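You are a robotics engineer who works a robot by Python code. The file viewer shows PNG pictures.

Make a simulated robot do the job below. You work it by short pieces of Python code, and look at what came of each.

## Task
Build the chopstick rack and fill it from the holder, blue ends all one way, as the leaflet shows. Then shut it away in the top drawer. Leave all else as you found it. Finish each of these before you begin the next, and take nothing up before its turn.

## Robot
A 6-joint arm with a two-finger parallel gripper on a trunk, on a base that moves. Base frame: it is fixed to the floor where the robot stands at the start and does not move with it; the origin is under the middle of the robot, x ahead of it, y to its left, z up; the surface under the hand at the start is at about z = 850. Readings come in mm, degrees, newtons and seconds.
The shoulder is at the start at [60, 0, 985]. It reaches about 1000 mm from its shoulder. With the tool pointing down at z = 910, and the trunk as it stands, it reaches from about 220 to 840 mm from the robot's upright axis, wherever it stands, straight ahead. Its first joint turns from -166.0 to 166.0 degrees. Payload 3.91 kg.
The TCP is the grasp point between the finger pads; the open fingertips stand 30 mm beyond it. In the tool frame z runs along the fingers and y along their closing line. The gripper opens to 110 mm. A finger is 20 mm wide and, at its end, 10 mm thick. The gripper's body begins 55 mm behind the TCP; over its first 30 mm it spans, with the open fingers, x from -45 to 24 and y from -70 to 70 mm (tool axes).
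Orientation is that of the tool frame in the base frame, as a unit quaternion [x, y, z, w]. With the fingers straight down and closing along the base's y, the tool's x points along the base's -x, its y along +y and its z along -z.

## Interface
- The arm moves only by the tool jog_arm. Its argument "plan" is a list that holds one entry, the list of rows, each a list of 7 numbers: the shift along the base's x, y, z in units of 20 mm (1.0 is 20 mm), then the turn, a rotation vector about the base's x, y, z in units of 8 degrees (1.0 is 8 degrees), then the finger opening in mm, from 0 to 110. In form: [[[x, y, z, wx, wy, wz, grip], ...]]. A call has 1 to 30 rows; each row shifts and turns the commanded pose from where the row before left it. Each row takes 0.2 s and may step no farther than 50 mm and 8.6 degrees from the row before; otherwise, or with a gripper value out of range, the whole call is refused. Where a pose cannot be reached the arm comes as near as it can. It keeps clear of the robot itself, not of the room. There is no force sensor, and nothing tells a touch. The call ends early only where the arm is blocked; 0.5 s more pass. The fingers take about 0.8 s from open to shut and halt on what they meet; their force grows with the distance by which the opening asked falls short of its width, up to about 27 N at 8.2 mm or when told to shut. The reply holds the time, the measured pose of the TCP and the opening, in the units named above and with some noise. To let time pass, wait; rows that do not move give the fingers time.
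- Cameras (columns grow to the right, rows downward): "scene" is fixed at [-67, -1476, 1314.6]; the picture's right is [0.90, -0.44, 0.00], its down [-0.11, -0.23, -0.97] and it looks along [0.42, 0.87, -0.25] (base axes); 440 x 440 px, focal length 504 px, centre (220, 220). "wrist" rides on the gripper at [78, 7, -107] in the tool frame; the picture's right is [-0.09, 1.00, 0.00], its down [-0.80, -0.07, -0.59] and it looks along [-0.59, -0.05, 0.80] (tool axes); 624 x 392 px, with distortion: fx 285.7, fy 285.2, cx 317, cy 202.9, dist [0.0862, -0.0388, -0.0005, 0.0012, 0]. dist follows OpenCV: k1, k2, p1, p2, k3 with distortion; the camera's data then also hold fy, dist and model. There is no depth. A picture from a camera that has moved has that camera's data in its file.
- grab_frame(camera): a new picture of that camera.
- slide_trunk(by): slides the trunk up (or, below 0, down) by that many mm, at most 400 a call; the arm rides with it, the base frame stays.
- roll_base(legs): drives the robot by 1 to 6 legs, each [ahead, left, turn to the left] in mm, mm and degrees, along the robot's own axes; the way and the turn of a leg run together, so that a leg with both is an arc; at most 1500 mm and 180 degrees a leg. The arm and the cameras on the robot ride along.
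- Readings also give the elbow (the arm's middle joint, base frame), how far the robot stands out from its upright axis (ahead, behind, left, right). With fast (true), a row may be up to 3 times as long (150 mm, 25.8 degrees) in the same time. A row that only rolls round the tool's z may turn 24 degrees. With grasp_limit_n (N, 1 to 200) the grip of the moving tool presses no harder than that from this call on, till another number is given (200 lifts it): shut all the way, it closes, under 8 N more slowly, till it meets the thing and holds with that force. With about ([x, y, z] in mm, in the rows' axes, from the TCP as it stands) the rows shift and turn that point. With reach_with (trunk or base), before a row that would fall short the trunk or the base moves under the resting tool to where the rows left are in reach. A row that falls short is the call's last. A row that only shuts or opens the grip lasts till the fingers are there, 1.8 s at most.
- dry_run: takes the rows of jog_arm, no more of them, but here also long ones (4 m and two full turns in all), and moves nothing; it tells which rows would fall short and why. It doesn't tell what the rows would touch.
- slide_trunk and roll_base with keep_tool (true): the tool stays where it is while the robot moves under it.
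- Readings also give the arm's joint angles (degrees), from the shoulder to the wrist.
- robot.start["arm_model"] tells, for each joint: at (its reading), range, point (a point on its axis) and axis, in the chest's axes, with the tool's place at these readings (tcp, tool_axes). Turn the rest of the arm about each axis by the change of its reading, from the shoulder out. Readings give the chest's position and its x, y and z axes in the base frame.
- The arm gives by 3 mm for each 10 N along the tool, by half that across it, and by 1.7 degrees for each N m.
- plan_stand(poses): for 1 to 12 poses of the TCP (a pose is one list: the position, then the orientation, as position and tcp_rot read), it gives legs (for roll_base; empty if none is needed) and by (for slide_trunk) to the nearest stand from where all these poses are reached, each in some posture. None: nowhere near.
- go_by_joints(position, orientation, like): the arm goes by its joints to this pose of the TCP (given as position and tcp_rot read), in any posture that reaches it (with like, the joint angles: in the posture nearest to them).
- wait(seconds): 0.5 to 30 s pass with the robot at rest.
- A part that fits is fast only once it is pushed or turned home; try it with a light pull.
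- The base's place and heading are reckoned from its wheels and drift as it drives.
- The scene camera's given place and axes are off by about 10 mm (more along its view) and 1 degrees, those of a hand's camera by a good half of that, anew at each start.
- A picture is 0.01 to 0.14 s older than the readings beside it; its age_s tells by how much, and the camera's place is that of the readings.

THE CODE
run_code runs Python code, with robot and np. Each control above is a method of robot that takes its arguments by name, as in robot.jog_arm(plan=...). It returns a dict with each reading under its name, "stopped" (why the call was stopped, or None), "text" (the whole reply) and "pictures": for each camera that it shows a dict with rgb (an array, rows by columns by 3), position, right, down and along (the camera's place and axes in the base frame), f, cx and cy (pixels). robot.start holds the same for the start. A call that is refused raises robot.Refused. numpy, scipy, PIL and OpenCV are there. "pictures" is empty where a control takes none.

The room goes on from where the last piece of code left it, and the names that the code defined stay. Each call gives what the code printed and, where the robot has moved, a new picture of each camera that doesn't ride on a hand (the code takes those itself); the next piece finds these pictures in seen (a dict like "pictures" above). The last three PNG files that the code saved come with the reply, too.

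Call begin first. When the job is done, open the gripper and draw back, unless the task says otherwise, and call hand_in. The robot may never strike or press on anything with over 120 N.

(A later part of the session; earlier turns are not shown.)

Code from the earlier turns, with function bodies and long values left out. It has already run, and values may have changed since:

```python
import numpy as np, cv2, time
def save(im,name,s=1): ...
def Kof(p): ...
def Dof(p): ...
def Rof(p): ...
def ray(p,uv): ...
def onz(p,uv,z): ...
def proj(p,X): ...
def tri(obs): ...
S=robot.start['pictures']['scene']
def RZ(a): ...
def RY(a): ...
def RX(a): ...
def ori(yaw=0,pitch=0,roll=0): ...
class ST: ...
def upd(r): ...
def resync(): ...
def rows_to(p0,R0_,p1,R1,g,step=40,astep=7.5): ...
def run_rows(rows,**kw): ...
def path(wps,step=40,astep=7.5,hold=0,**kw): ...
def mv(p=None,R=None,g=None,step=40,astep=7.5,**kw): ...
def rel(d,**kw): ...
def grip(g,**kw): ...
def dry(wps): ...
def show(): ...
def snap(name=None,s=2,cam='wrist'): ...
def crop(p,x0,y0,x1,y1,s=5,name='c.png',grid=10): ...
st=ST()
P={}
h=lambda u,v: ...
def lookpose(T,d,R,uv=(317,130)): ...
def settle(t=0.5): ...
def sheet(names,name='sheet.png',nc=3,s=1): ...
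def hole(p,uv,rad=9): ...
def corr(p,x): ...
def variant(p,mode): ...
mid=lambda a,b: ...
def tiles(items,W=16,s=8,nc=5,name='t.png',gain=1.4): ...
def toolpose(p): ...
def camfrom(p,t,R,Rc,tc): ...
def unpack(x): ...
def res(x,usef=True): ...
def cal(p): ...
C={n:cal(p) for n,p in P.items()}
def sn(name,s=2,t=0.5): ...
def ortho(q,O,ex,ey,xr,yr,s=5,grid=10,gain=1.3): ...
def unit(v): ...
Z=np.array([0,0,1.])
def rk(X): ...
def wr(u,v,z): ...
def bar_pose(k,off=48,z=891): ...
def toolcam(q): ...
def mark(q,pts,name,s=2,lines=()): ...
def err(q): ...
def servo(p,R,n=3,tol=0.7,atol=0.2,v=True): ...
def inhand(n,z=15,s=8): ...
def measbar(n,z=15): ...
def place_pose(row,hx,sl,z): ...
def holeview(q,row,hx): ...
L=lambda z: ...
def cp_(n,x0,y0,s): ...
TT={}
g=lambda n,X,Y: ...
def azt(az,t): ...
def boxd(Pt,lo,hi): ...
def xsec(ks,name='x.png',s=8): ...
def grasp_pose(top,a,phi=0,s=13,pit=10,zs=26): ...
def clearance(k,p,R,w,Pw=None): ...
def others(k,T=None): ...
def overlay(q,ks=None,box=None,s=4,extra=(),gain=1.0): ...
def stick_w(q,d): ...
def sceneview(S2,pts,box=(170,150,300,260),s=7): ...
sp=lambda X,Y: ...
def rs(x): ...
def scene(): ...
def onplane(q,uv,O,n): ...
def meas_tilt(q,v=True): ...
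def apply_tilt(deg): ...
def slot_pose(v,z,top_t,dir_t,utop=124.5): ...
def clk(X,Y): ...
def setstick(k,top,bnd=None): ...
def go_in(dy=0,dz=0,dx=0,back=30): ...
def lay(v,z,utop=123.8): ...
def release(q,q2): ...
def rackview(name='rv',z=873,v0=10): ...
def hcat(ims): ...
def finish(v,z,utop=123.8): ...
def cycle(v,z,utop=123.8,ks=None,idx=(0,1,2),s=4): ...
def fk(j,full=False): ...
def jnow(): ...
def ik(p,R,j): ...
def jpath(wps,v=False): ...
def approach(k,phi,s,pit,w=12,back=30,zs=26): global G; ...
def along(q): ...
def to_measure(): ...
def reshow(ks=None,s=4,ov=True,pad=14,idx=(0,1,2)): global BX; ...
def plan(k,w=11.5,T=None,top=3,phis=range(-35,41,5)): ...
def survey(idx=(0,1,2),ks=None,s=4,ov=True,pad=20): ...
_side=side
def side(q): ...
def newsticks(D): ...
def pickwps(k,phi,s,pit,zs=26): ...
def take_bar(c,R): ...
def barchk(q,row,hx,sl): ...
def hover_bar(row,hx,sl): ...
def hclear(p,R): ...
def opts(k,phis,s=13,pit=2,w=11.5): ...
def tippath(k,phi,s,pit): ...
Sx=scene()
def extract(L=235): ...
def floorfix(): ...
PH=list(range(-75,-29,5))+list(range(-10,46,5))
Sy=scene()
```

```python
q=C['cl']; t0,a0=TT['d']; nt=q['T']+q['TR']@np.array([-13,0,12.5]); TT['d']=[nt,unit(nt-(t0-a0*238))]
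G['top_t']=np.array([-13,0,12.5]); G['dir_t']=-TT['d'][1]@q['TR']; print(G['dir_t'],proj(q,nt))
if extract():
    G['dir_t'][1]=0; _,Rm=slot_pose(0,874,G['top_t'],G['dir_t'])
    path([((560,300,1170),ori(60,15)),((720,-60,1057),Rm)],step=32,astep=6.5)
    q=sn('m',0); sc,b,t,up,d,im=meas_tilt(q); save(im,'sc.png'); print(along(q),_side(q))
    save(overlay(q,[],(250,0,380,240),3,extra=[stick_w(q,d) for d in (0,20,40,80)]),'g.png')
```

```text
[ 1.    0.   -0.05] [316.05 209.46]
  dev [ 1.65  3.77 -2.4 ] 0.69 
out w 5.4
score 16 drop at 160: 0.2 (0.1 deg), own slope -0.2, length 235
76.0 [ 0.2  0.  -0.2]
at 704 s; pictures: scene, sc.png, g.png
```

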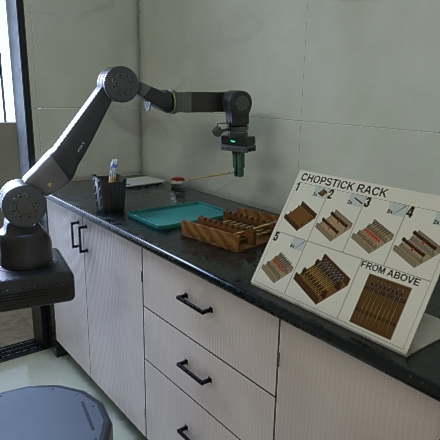

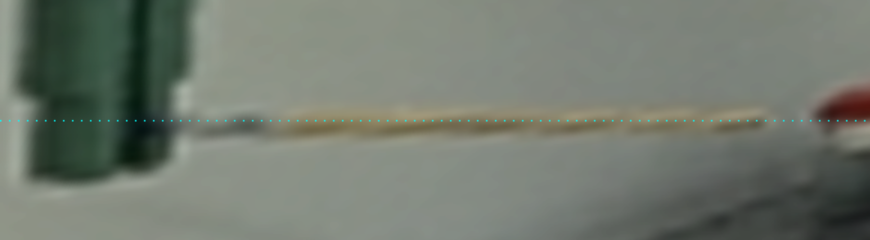

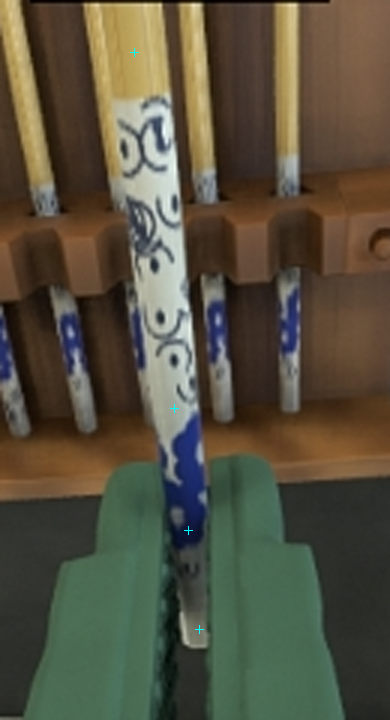

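```python
G['top_t']=np.array([-16.3,0,14.]); apply_tilt(-0.3)
ps,Rs_=slot_pose(-60,897,G['top_t'],G['dir_t']); t=dry([(ps+[0,0,45],Rs_),(ps,Rs_)]); print(t)
vv=-60 if t.startswith('every') else 84
finish(vv,897); survey(); print(vv)
```

```text
every row is in reach
laid [123.12 -59.94 896.97] [-114.87  -59.24  894.3 ] 5.4
-60
at 728 s; pictures: scene, rv.png, v.png
```

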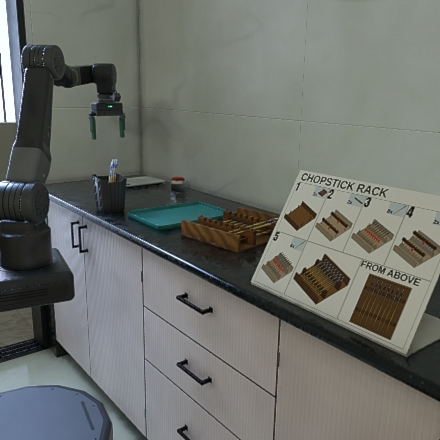

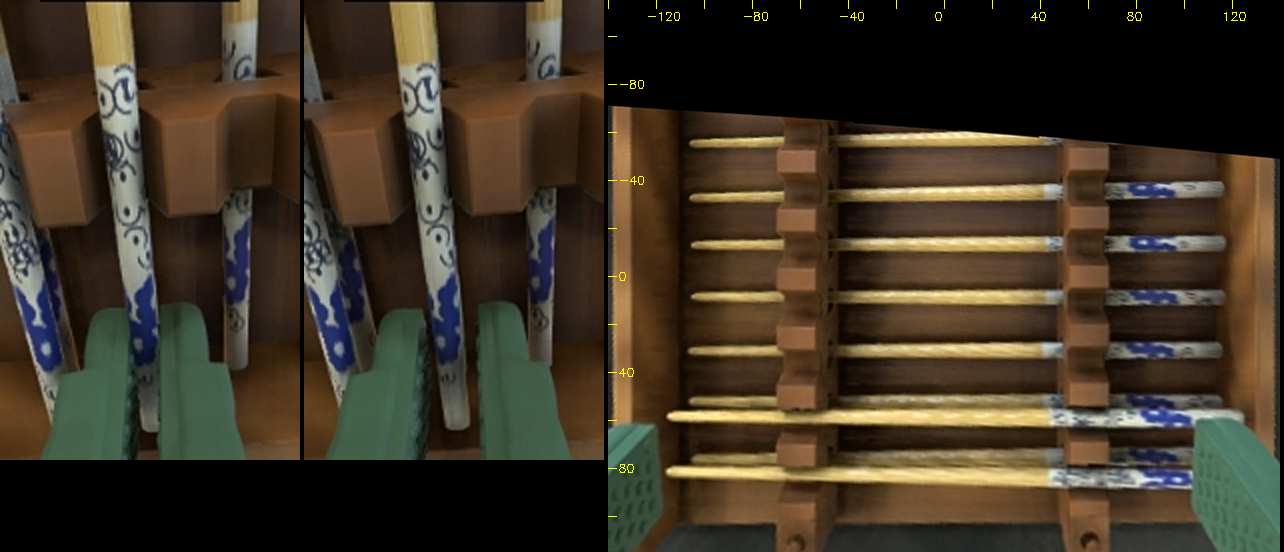

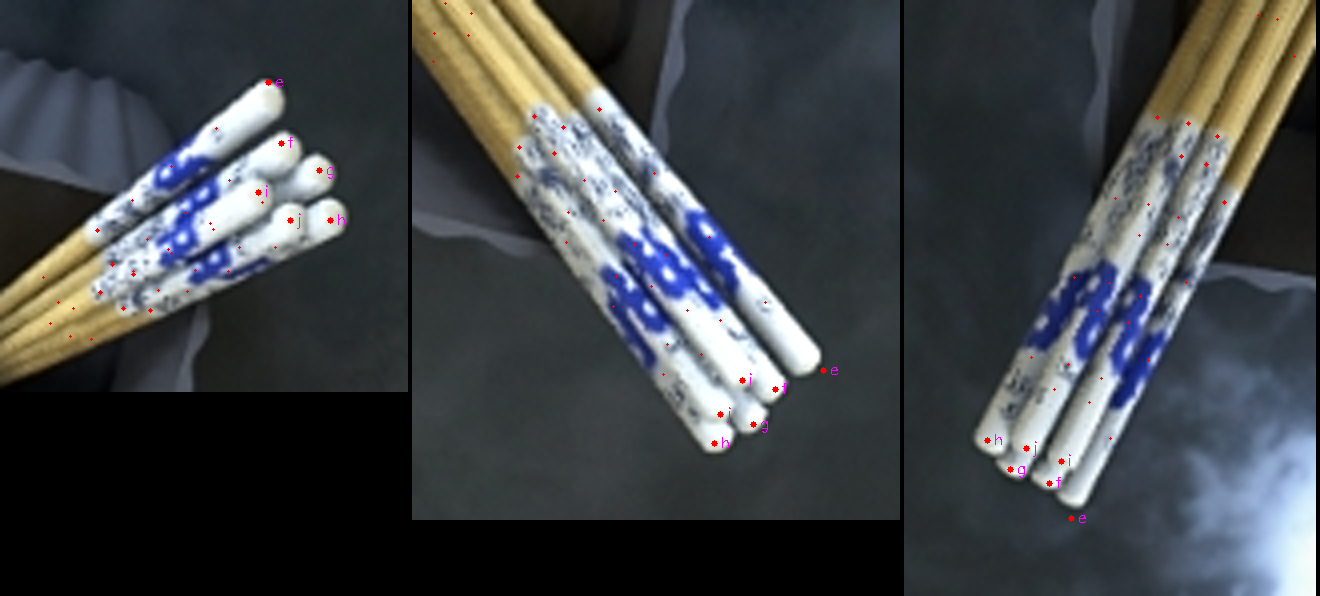

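```python
setstick('e',[(269,94),(808,362),(1073,497)],[(91,237),(594,95),(1233,188)]); floorfix()
save(xsec(list(TT),s=7)[200:440],'x.png')
PH=list(range(-95,-29,5))+list(range(-10,46,5))
for k in TT: print(k,plan(k,phis=PH,top=2))
opts('e',(-70,-80,-90,-100),pit=3)
```

```text
e [ 445.02  474.91 1012.74] err 0.6 L 80.0 err 0.9 az 66 tilt 50.0 bottom [369.78 308.95 859.65]
e [(-0.1, -95.0, 13.0, 0.0), (-0.6, -95.0, 13.0, 5.0)]
f [(-7.4, -35.0, 13.0, 5.0), (-7.4, -35.0, 13.0, 10.0)]
g [(-7.8, -35.0, 13.0, 5.0), (-7.8, -35.0, 13.0, 0.0)]
h [(-6.1, 45.0, 13.0, 0.0), (-6.6, 45.0, 13.0, 5.0)]
i [(-2.7, -50.0, 13.0, 0.0), (-2.7, -50.0, 9.0, 0.0)]
j [(-4.7, 15.0, 13.0, 0.0), (-5.0, 10.0, 13.0, 0.0)]
e -70 -3.5 holder 25 err 0.0 min|j5| 60 j4 -88..6 j6 -43..91 maxstep 12
e -80 -2.1 holder 24 err 0.0 min|j5| 62 j4 -87..6 j6 -43..91 maxstep 14
e -90 -0.8 holder 23 err 0.0 min|j5| 64 j4 -92..6 j6 -43..91 maxstep 16
e -100 0.2 holder 23 err 65.8 min|j5| 65 j4 -101..6 j6 -43..90 maxstep 25
at 728 s; pictures: x.png
```

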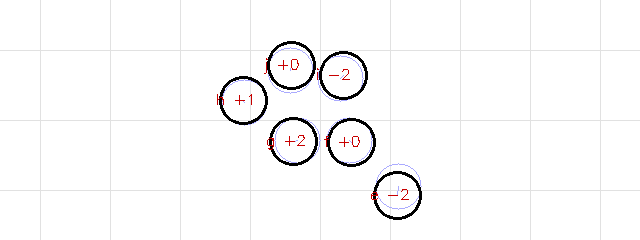

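```python
print(dry(pickwps('e',-88,13,2)),tippath('e',-88,13,2)[:,2]); q=approach('e',-88,13,2,w=11.5,zs=26.3)
save(overlay(q,None,(240,0,390,220),4),'g.png')
```

```text
every row is in reach [1056. 1056. 1061. 1070. 1082. 1094.]
err 0.0 min|j5| 64 j4 -90..6 j6 -43..90 maxstep 16
stick in tool [-13.31   0.19  56.31] [ 1.    0.   -0.03] 11.9
at 738 s; pictures: scene, g.png
```

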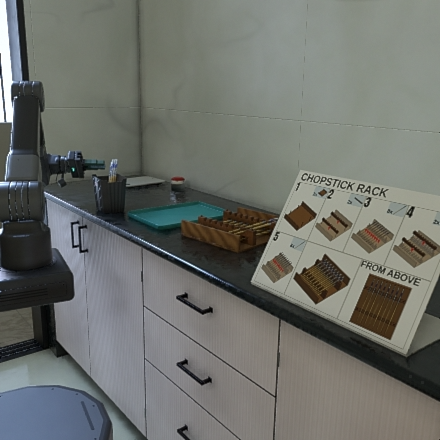

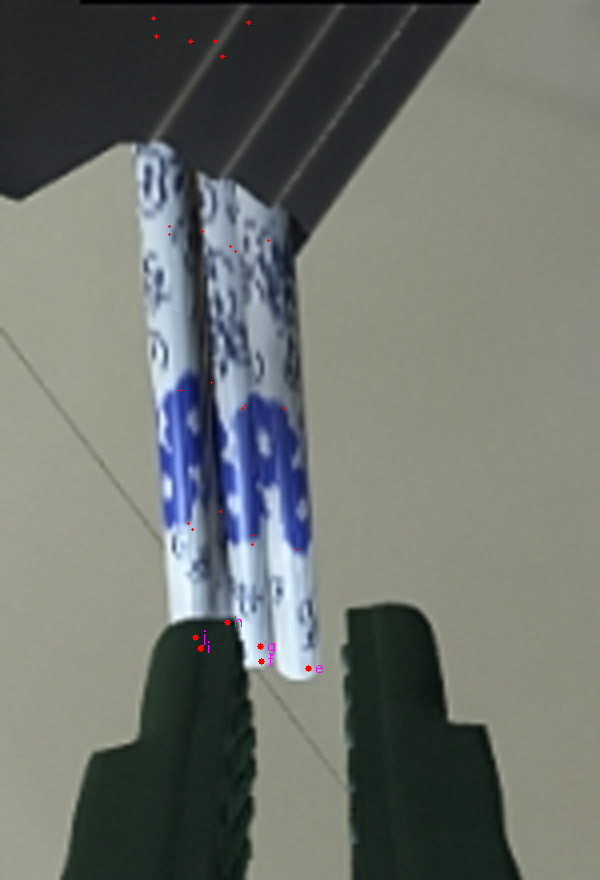

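```python
go_in(dy=-1.0)
```

```text
w 5.3 top [-13.86   1.27  26.94] dir [0.999, 0.001, -0.035]
at 741 s; pictures: scene, g.png
```

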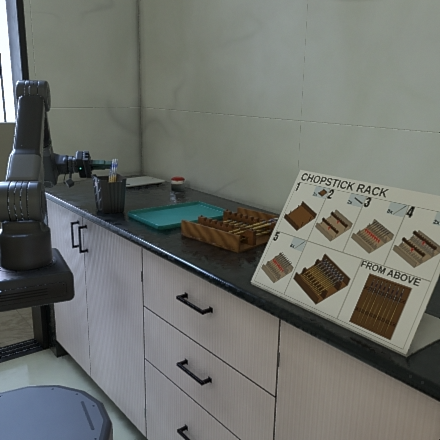

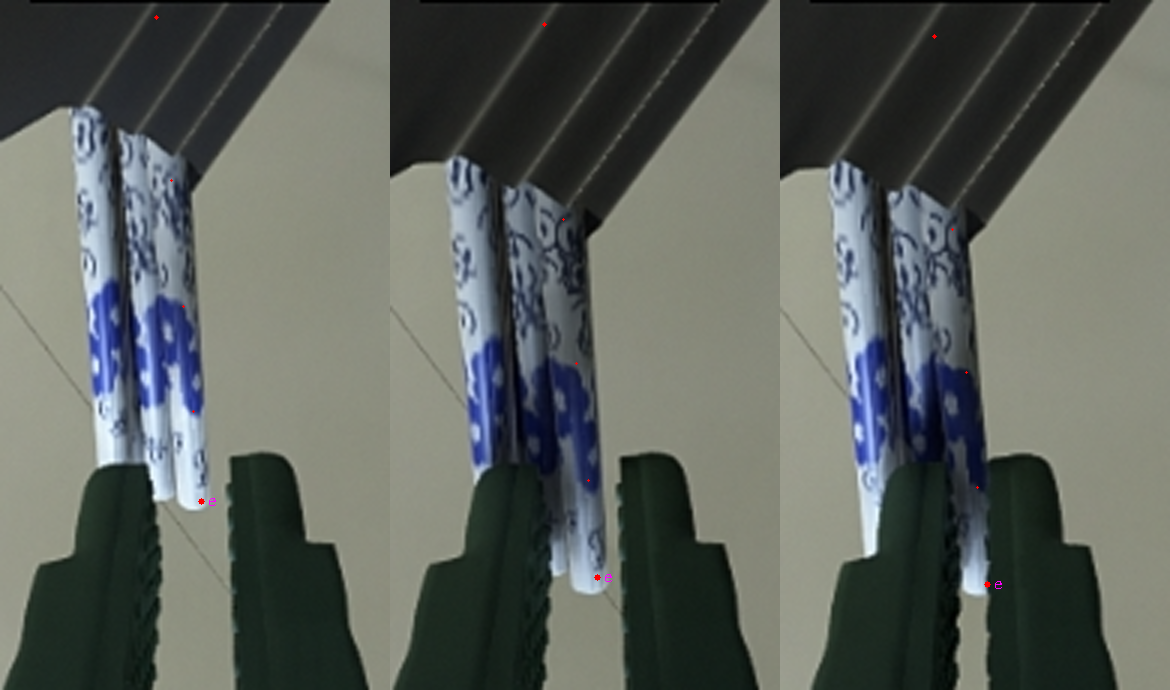

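```python
cycle(84,896)
```

```text
out w 5.3
score 16 drop at 160: 1.8 (0.6 deg), own slope 1.2, length 236
side [0.2 0.2 0.2] w 5.3
band edge 79.2
laid [124.46  84.32 896.2 ] [-113.53   84.4   893.59] 5.3
at 780 s; pictures: scene, sc.png, rv.png, v.png
```

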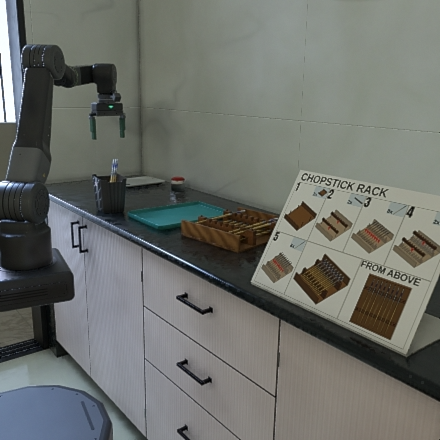

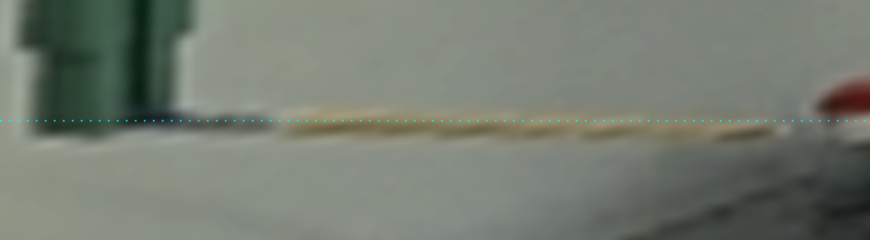

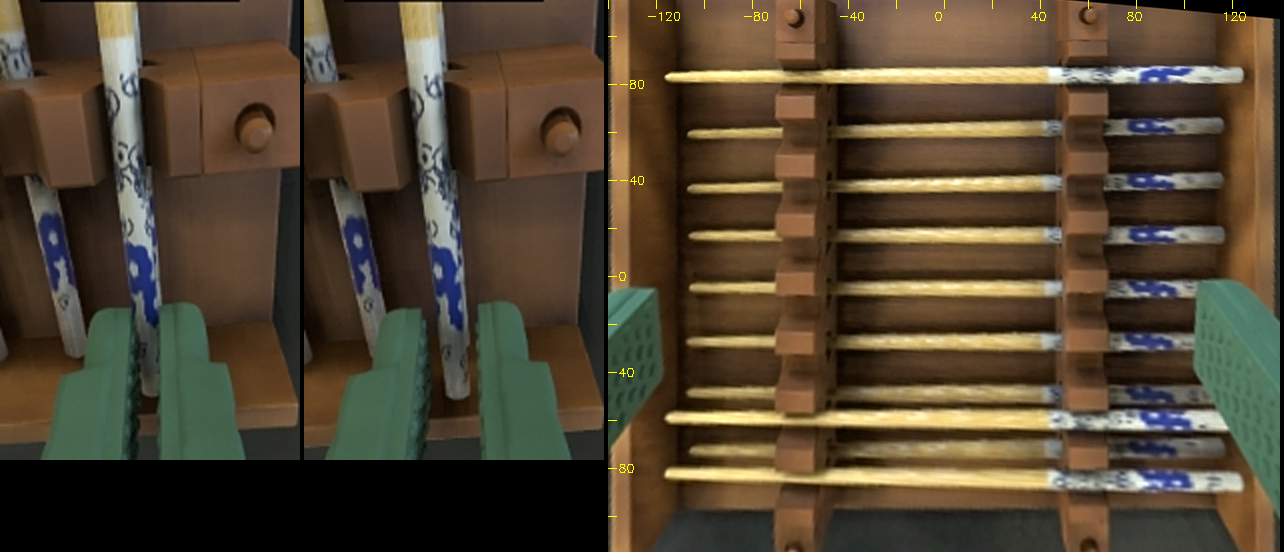

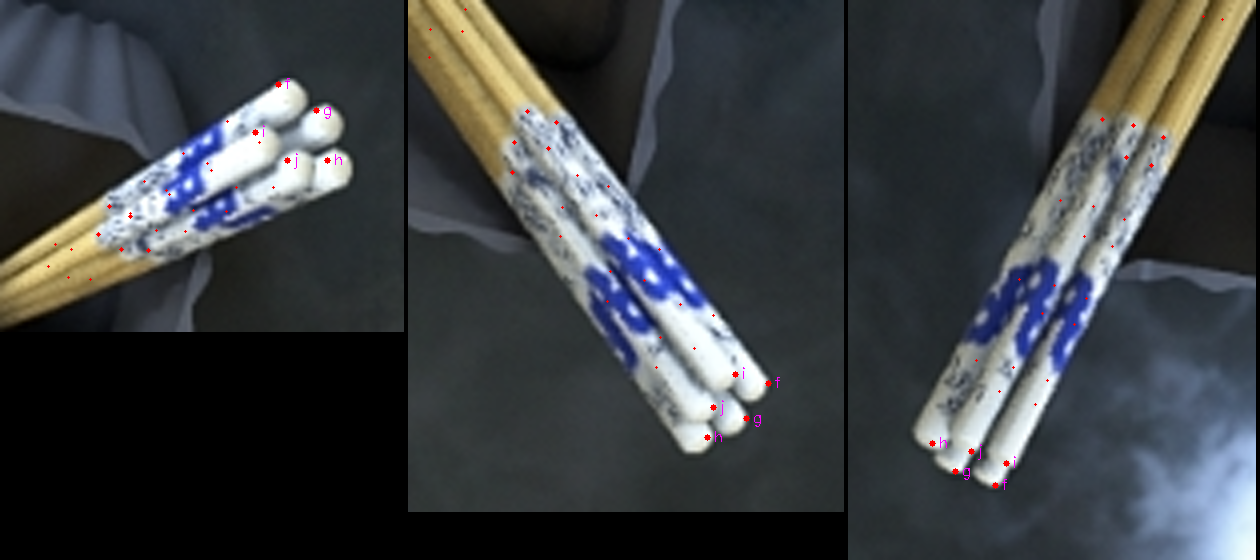

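```python
setstick('f',[(291,92),(754,390),(988,477)])
setstick('g',[(329,118),(733,423),(950,465)])
setstick('h',[(338,164),(696,441),(928,437)],[(152,256),(511,175),(1101,115)])
setstick('i',[(265,140),(724,378),(995,457)],[(104,240),(524,107),(1161,131)])
setstick('j',[(300,168),(701,410),(961,446)],[(125,256),(509,141),(1131,120)])
floorfix()
save(xsec(list(TT),s=7)[220:420,160:480],'x.png')
PH=list(range(-90,-29,5))+list(range(-10,61,5))
for k in TT: print(k,plan(k,phis=PH,top=3,w=11))
```

```text
f [ 451.89  467.53 1019.08] err 0.9 az 66 tilt 47.0 bottom [382.04 308.06 856.8 ]
g [ 459.78  465.41 1020.68] err 1.3 az 64 tilt 46.6 bottom [382.87 310.68 857.02]
h [ 464.06  458.62 1024.1 ] err 1.0 L 79.8 err 0.6 az 65 tilt 46.2 bottom [390.48 303.25 859.51]
i [ 449.5   459.85 1024.67] err 0.7 L 81.4 err 1.2 az 66 tilt 45.3 bottom [381.09 305.11 857.27]
j [ 456.53  457.34 1027.28] err 1.1 L 80.5 err 0.8 az 65 tilt 45.2 bottom [385.73 303.86 859.72]
f [(-7.4, -35.0, 13.0, 5.0), (-6.5, -90.0, 13.0, 0.0), (-7.6, -30.0, 13.0, 5.0)]
g [(-8.5, 0.0, 13.0, 5.0), (-8.5, 0.0, 13.0, 0.0), (-8.5, 0.0, 13.0, 10.0)]
h [(-4.6, 60.0, 13.0, 0.0), (-5.1, 60.0, 13.0, 5.0), (-4.6, 60.0, 9.0, 0.0)]
i [(-2.7, -50.0, 13.0, 0.0), (-2.7, -50.0, 9.0, 0.0), (-3.2, -45.0, 13.0, 0.0)]
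j [(-4.4, 15.0, 13.0, 0.0), (-4.4, 15.0, 9.0, 0.0), (-5.1, 15.0, 13.0, 5.0)]
at 780 s; pictures: x.png
```

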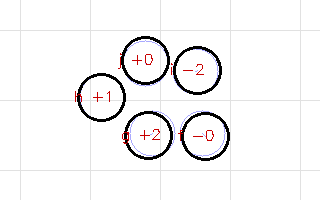

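```python
opts('i',(-44,-48,-52,-56),pit=0,w=10.5); approach('i',-50,13,0,w=10.5,zs=26.8); go_in()
```

```text
i -44 -3.3 holder 27 err 0.0 min|j5| 43 j4 -90..6 j6 -43..89 maxstep 15
i -48 -2.9 holder 26 err 0.0 min|j5| 48 j4 -90..6 j6 -43..90 maxstep 14
i -52 -2.6 holder 26 err 0.0 min|j5| 52 j4 -89..6 j6 -43..91 maxstep 14
i -56 -3.2 holder 25 err 0.0 min|j5| 54 j4 -89..6 j6 -43..91 maxstep 14
err 0.0 min|j5| 50 j4 -90..6 j6 -43..90 maxstep 14
stick in tool [-13.16   0.52  56.91] [ 1.   -0.   -0.01] 10.7
w 5.7 top [-11.63  -0.47  27.83] dir [1.0, -0.002, -0.005]
at 791 s; pictures: scene, g.png
```

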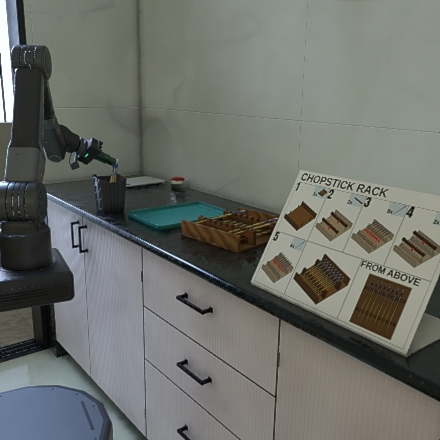

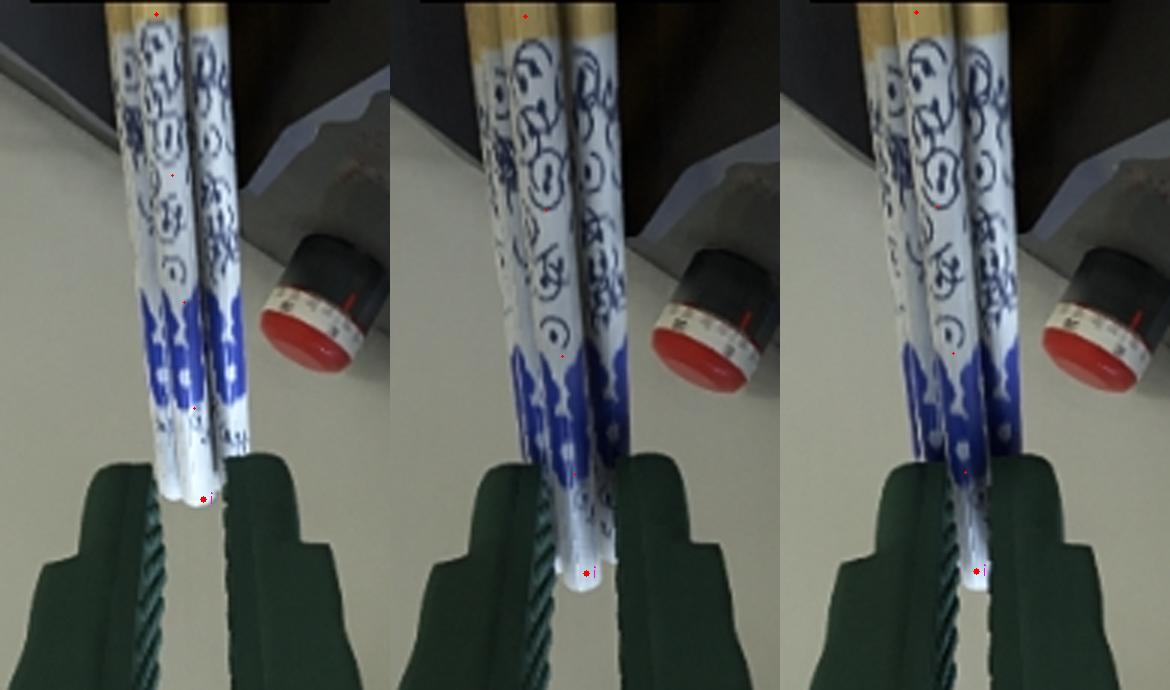

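```python
cycle(60,896)
```

```text
out w 5.7
score 17 drop at 160: 0.2 (0.1 deg), own slope 0.8, length 238
side [0. 0. 0.] w 5.7
band edge 78.6
laid [122.89  59.52 896.16] [-115.1    59.71  893.72] 5.7
at 829 s; pictures: scene, sc.png, rv.png, v.png
```

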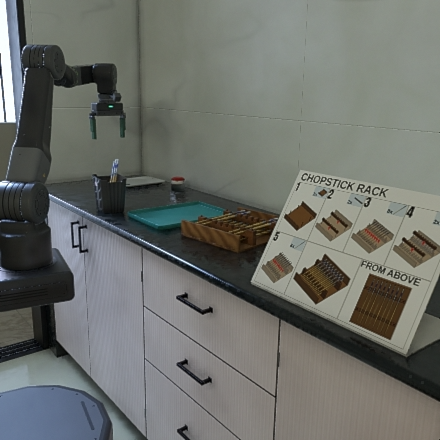

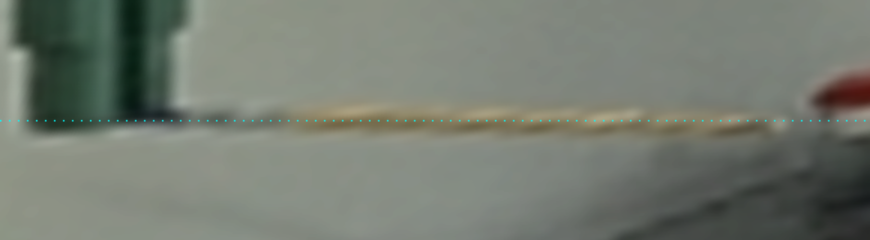

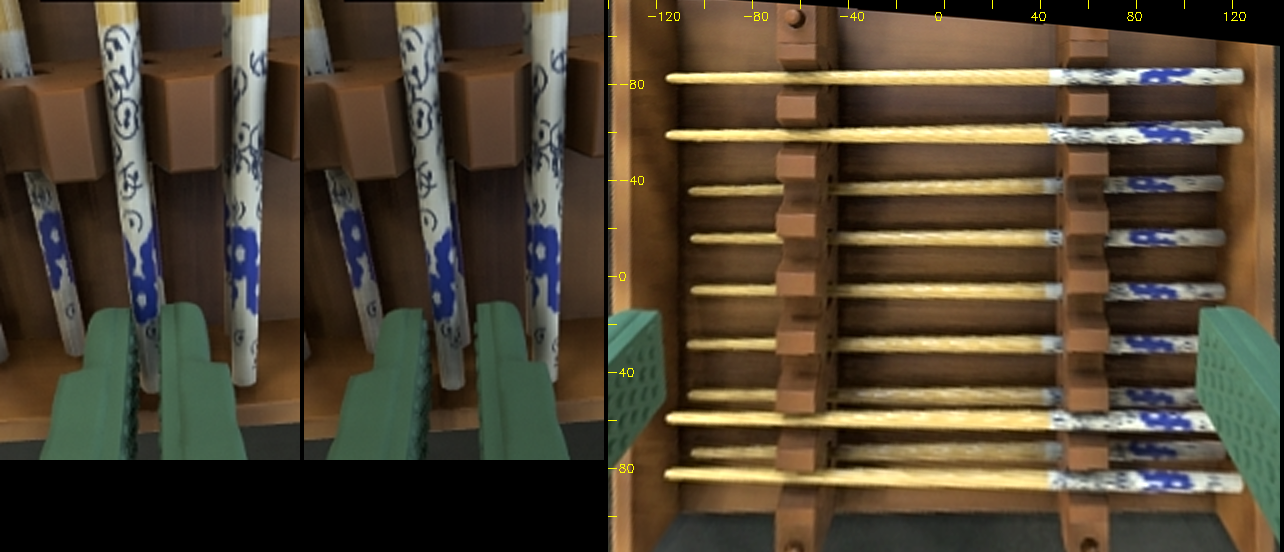

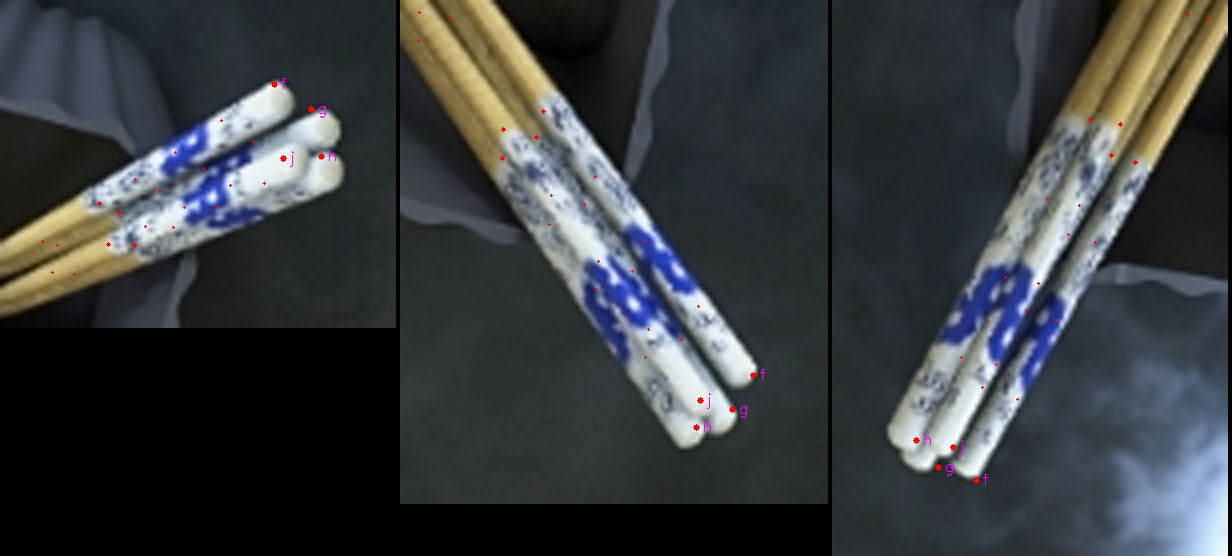

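```python
setstick('f',[(280,96),(743,375),(968,470)],[(90,202),(549,100),(1139,165)])
setstick('g',[(326,126),(721,421),(919,461)])
setstick('h',[(329,170),(686,436),(903,437)],[(140,250),(503,175),(1078,118)])
setstick('j',[(295,158),(700,406),(940,445)],[(115,244),(512,136),(1108,123)])
floorfix()
save(xsec(list(TT),s=7)[220:420,160:480],'x.png')
for k in TT: print(k,plan(k,phis=PH,top=3,w=11))
```

```text
f [ 453.46  465.73 1018.32] err 0.7 L 80.0 err 1.1 az 62 tilt 47.5 bottom [372.3  310.28 857.41]
g [ 463.13  463.81 1021.93] err 0.8 az 62 tilt 46.5 bottom [383.03 310.97 858.02]
h [ 466.02  457.23 1026.24] err 0.6 L 79.5 err 0.9 az 64 tilt 45.1 bottom [392.48 305.56 858.22]
j [ 458.83  457.83 1026.1 ] err 0.5 L 80.9 err 1.4 az 65 tilt 44.6 bottom [387.32 306.8  856.63]
f [(1.2, -90.0, 13.0, 0.0), (0.9, -90.0, 13.0, 5.0), (1.1, -90.0, 9.0, 0.0)]
g [(-7.4, 0.0, 13.0, 5.0), (-7.4, 0.0, 13.0, 0.0), (-7.6, 0.0, 13.0, 10.0)]
h [(-2.5, 60.0, 13.0, 0.0), (-3.0, 55.0, 13.0, 0.0), (-2.5, 60.0, 9.0, 0.0)]
j [(-4.6, -10.0, 13.0, 0.0), (-4.7, -30.0, 13.0, 0.0), (-4.6, -10.0, 9.0, 0.0)]
at 829 s; pictures: x.png
```

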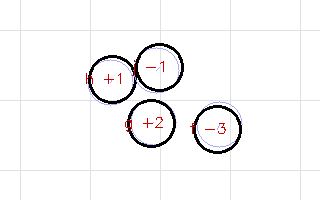

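```python
opts('f',(-80,-86),pit=4); print(dry(pickwps('f',-85,13,4))); q=approach('f',-85,13,4,w=11.5,zs=26); go_in(dy=-0.5)
```

```text
f -80 -0.4 holder 16 err 0.0 min|j5| 62 j4 -87..6 j6 -43..92 maxstep 13
f -86 0.5 holder 17 err 0.0 min|j5| 64 j4 -90..6 j6 -43..92 maxstep 15
every row is in reach
err 0.0 min|j5| 63 j4 -89..6 j6 -43..92 maxstep 15
stick in tool [-12.16  -0.01  57.59] [ 1.   -0.   -0.07] 12.2
w 5.4 top [-13.74  -0.05  27.12] dir [0.997, -0.004, -0.072]
at 841 s; pictures: scene, g.png
```

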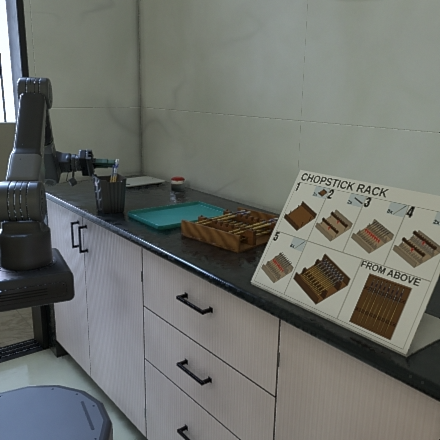

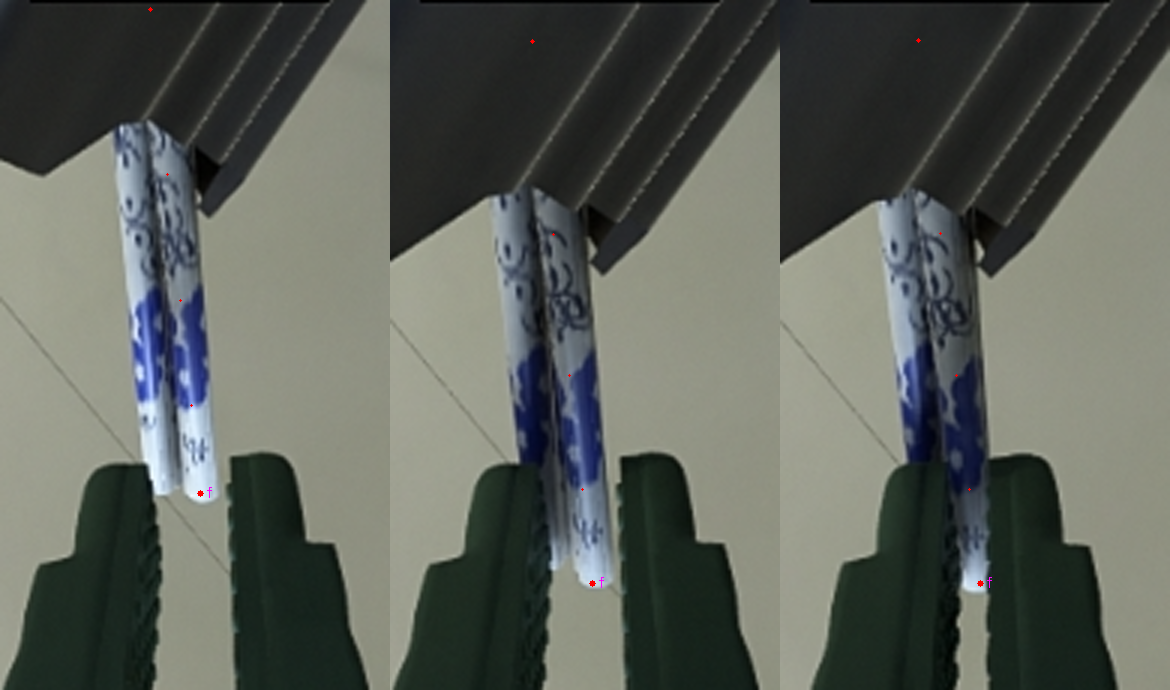

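```python
cycle(-36,896)
```

```text
out w 5.4
score 16 drop at 160: 0.0 (0.0 deg), own slope 0.8, length 240
side [0.  0.  0.4] w 5.4
band edge 80.6
laid [124.69 -35.64 895.4 ] [-113.29  -35.43  892.62] 5.4
at 879 s; pictures: scene, sc.png, rv.png, v.png
```

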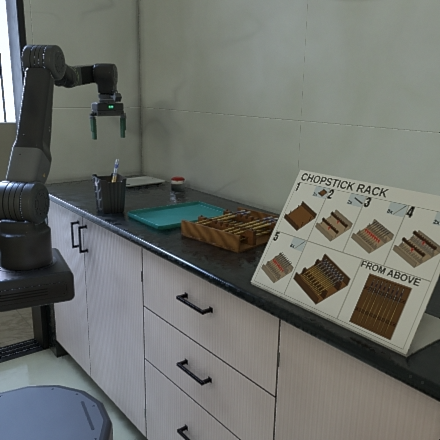

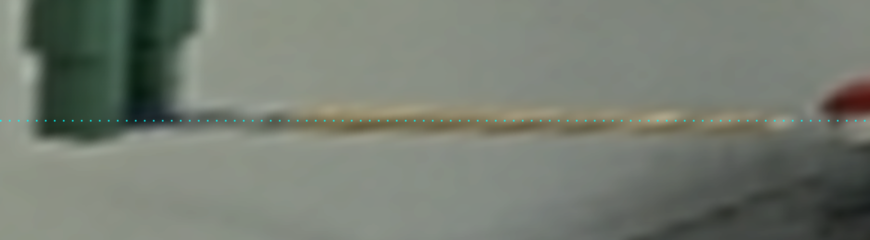

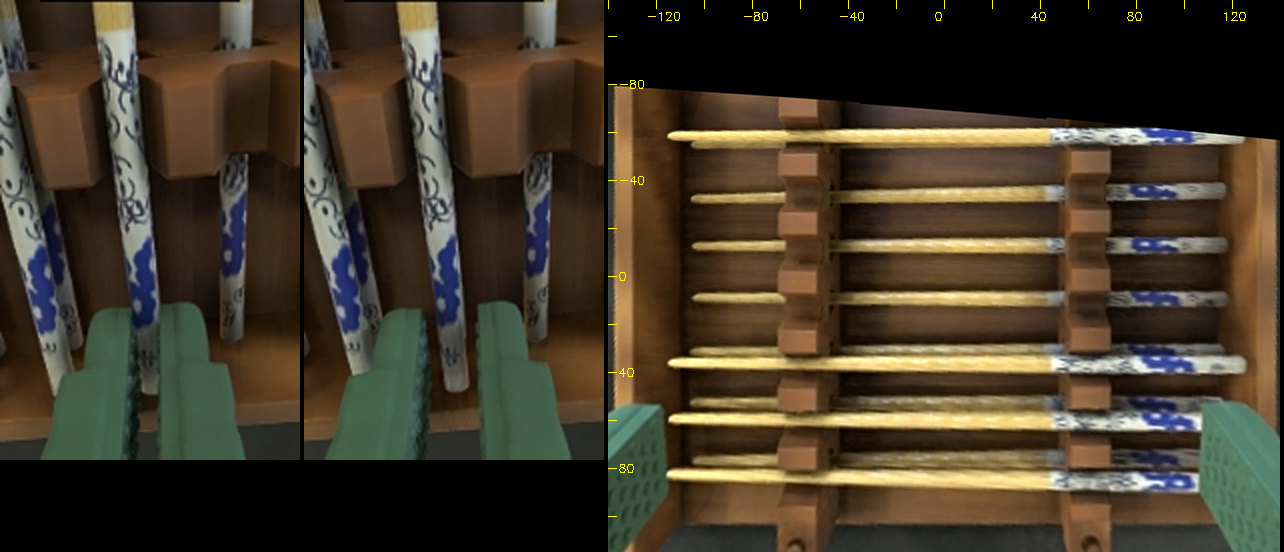

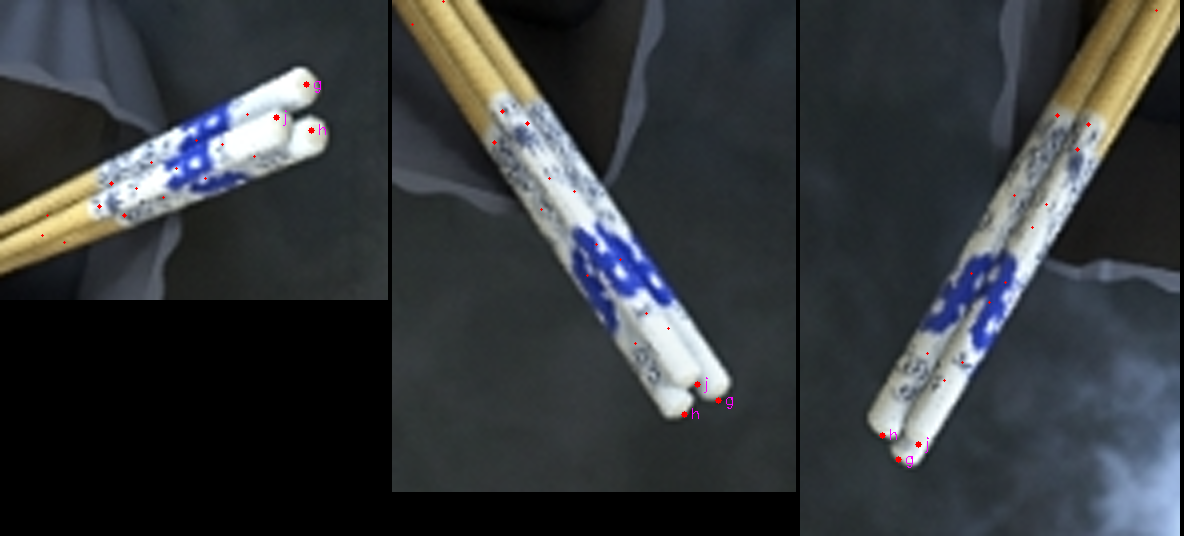

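```python
setstick('g',[(304,81),(717,388),(906,456)])
setstick('h',[(312,131),(676,407),(883,425)],[(121,216),(494,142),(1065,112)])
setstick('j',[(277,122),(686,376),(917,436)],[(94,208),(501,99),(1094,120)])
floorfix()
save(xsec(list(TT),s=7)[220:420,160:480],'x.png')
for k in TT: print(k,plan(k,phis=PH,top=3,w=11))
```

```text
g [ 462.19  463.58 1019.57] err 1.1 az 63 tilt 46.6 bottom [382.5  309.95 856.2 ]
h [ 466.57  455.98 1023.4 ] err 0.6 L 78.5 err 1.0 az 63 tilt 46.6 bottom [386.74 302.51 859.96]
j [ 459.29  456.24 1024.26] err 1.0 L 80.6 err 0.8 az 63 tilt 45.3 bottom [381.52 306.07 856.8 ]
g [(-7.3, 15.0, 13.0, 5.0), (-7.3, 15.0, 13.0, 0.0), (-7.3, 15.0, 13.0, 10.0)]
h [(-3.1, 60.0, 13.0, 0.0), (-3.1, 60.0, 9.0, 0.0), (-3.6, 55.0, 13.0, 0.0)]
j [(-1.5, -35.0, 13.0, 0.0), (-1.6, -40.0, 13.0, 0.0), (-1.9, -30.0, 13.0, 0.0)]
at 879 s; pictures: x.png
```

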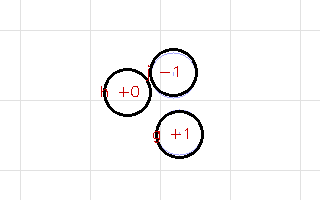

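```python
print(dry(pickwps('j',-38,13,0))); q=approach('j',-38,13,0,w=10.8,zs=26.5); go_in()
```

```text
every row is in reach
err 0.0 min|j5| 38 j4 -87..6 j6 -43..86 maxstep 15
stick in tool [-12.74   1.17  55.08] [ 1. -0. -0.] 11.3
w 6.0 top [-12.64   0.34  25.88] dir [1.0, -0.001, -0.002]
at 890 s; pictures: scene, g.png
```

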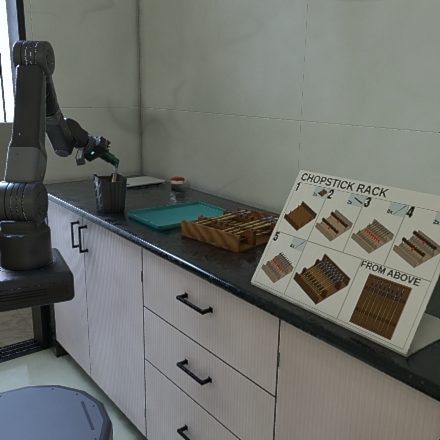

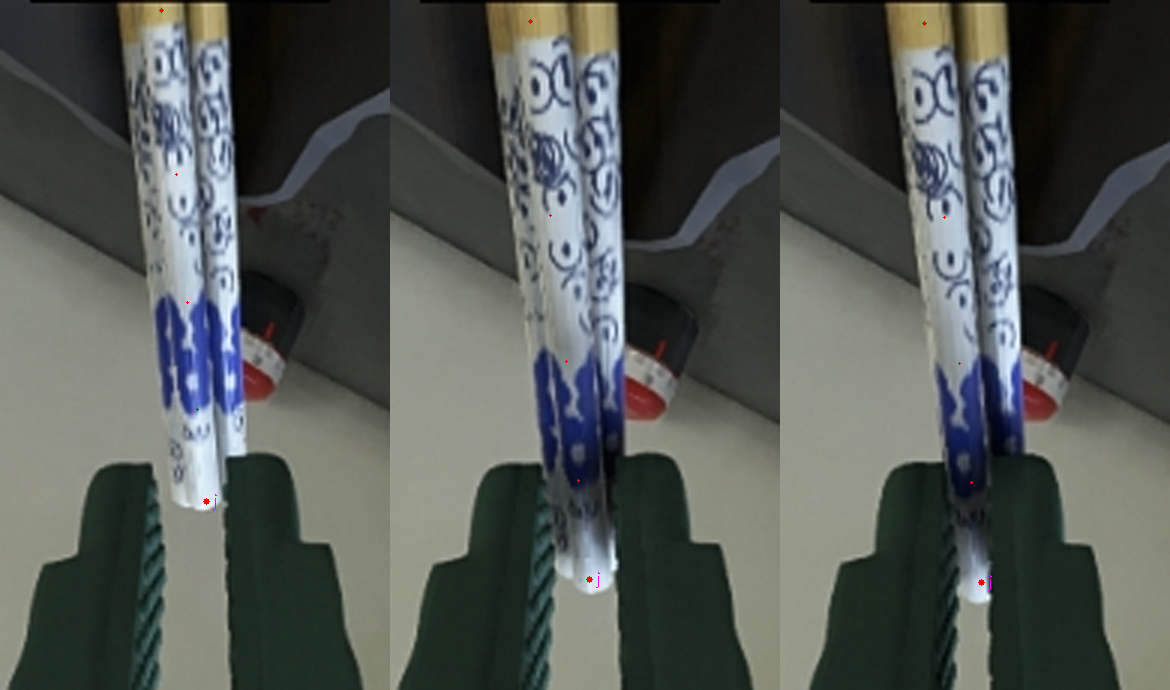

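```python
rel(TT['j'][1]*40,step=4); q=sn('e1',0); print(st.w); Sy=scene()
save(hcat([cv2.resize(q['rgb'][:230,240:390],None,fx=3,fy=3),cv2.resize(Sy['rgb'][130:215,80:150],None,fx=8,fy=8,interpolation=cv2.INTER_CUBIC)]),'g.png')
```

```text
6.0
at 892 s; pictures: scene, g.png
```

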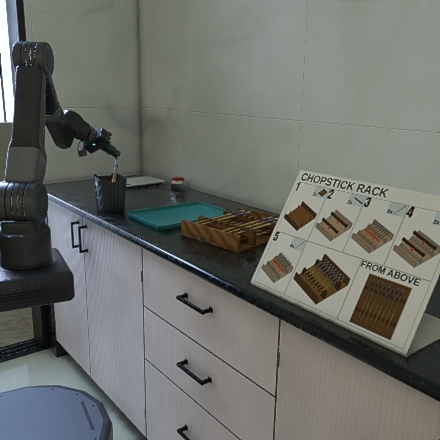

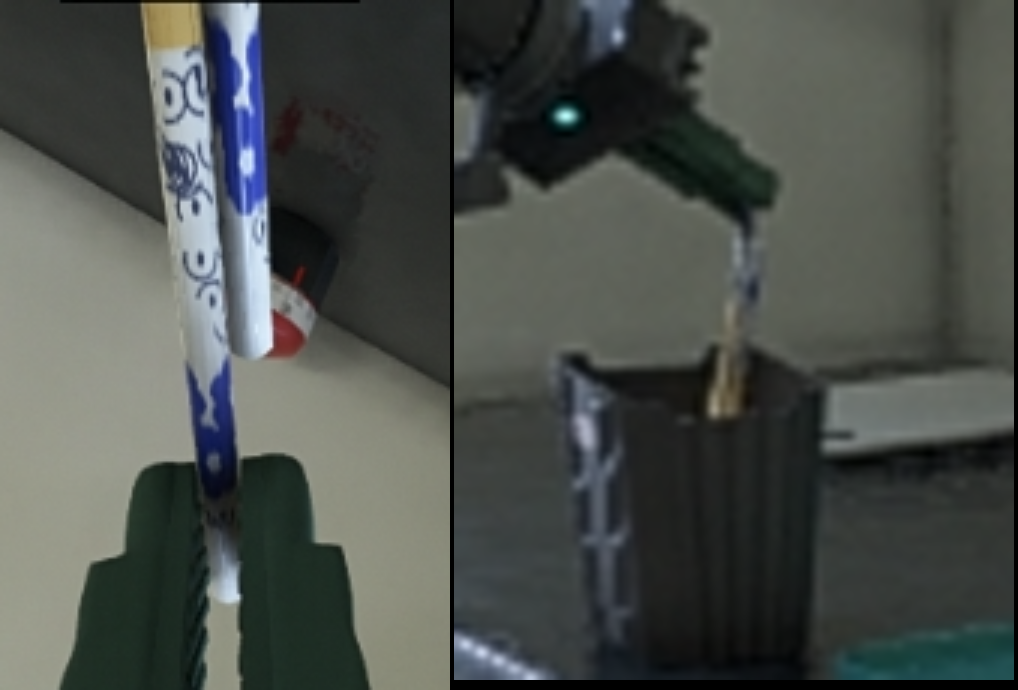

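```python
rel(TT['j'][1]*50,step=6); q=sn('e1',0); print(st.w); Sy=scene()
save(hcat([cv2.resize(q['rgb'][:230,240:390],None,fx=3,fy=3),cv2.resize(Sy['rgb'][125:195,90:140],None,fx=10,fy=10,interpolation=cv2.INTER_CUBIC)]),'g.png')
```

```text
6.0
at 895 s; pictures: scene, g.png
```

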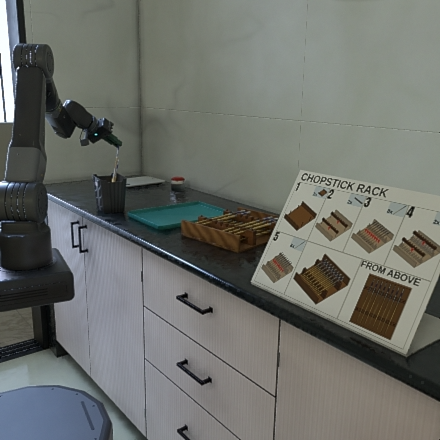

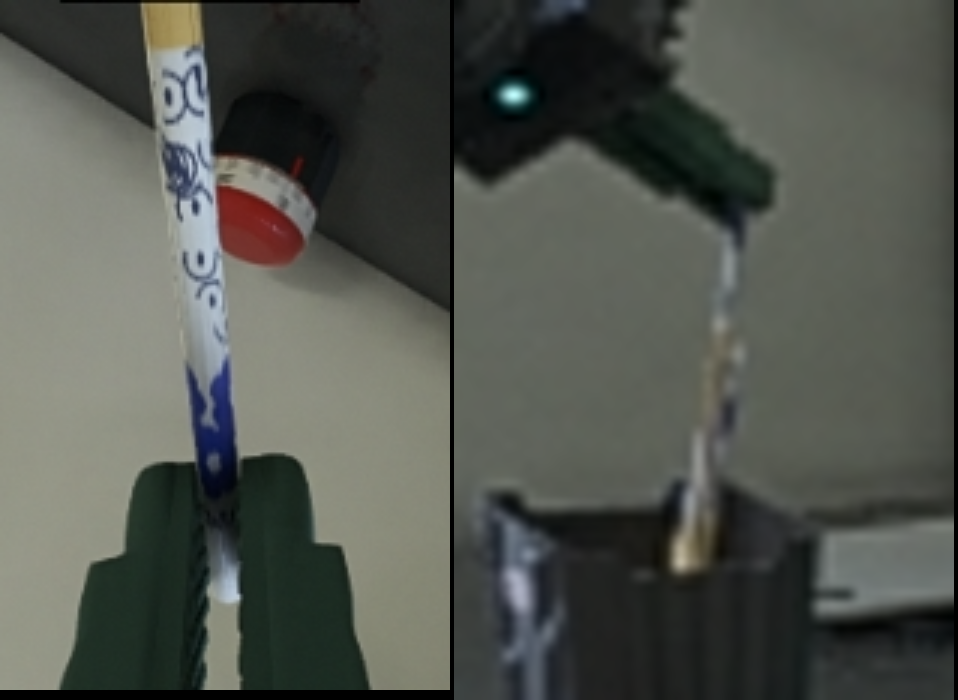

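```python
a=TT['j'][1]; path([(st.cp+a*145,None,None,12),(st.cp+a*145+[0,0,45],None,None,20)]); sn('e3',0); Sy=scene(); print(st.w)
if to_measure():
    finish(36,896); survey()
```

```text
5.8
  dev [ 3.7  0.6 -2.3] 0.54 
score 16 drop at 160: 0.5 (0.2 deg), own slope 1.2, length 238
side [0.  0.  0.2] w 5.8
band edge 78.8
  dev [ 3.97  0.76 -0.7 ] 0.41 
laid [124.12  35.58 894.98] [-113.86   37.18  892.13] 5.8
aim offset [ 2.09  0.43 -1.45]
at 930 s; pictures: scene, sc.png, rv.png, v.png
```

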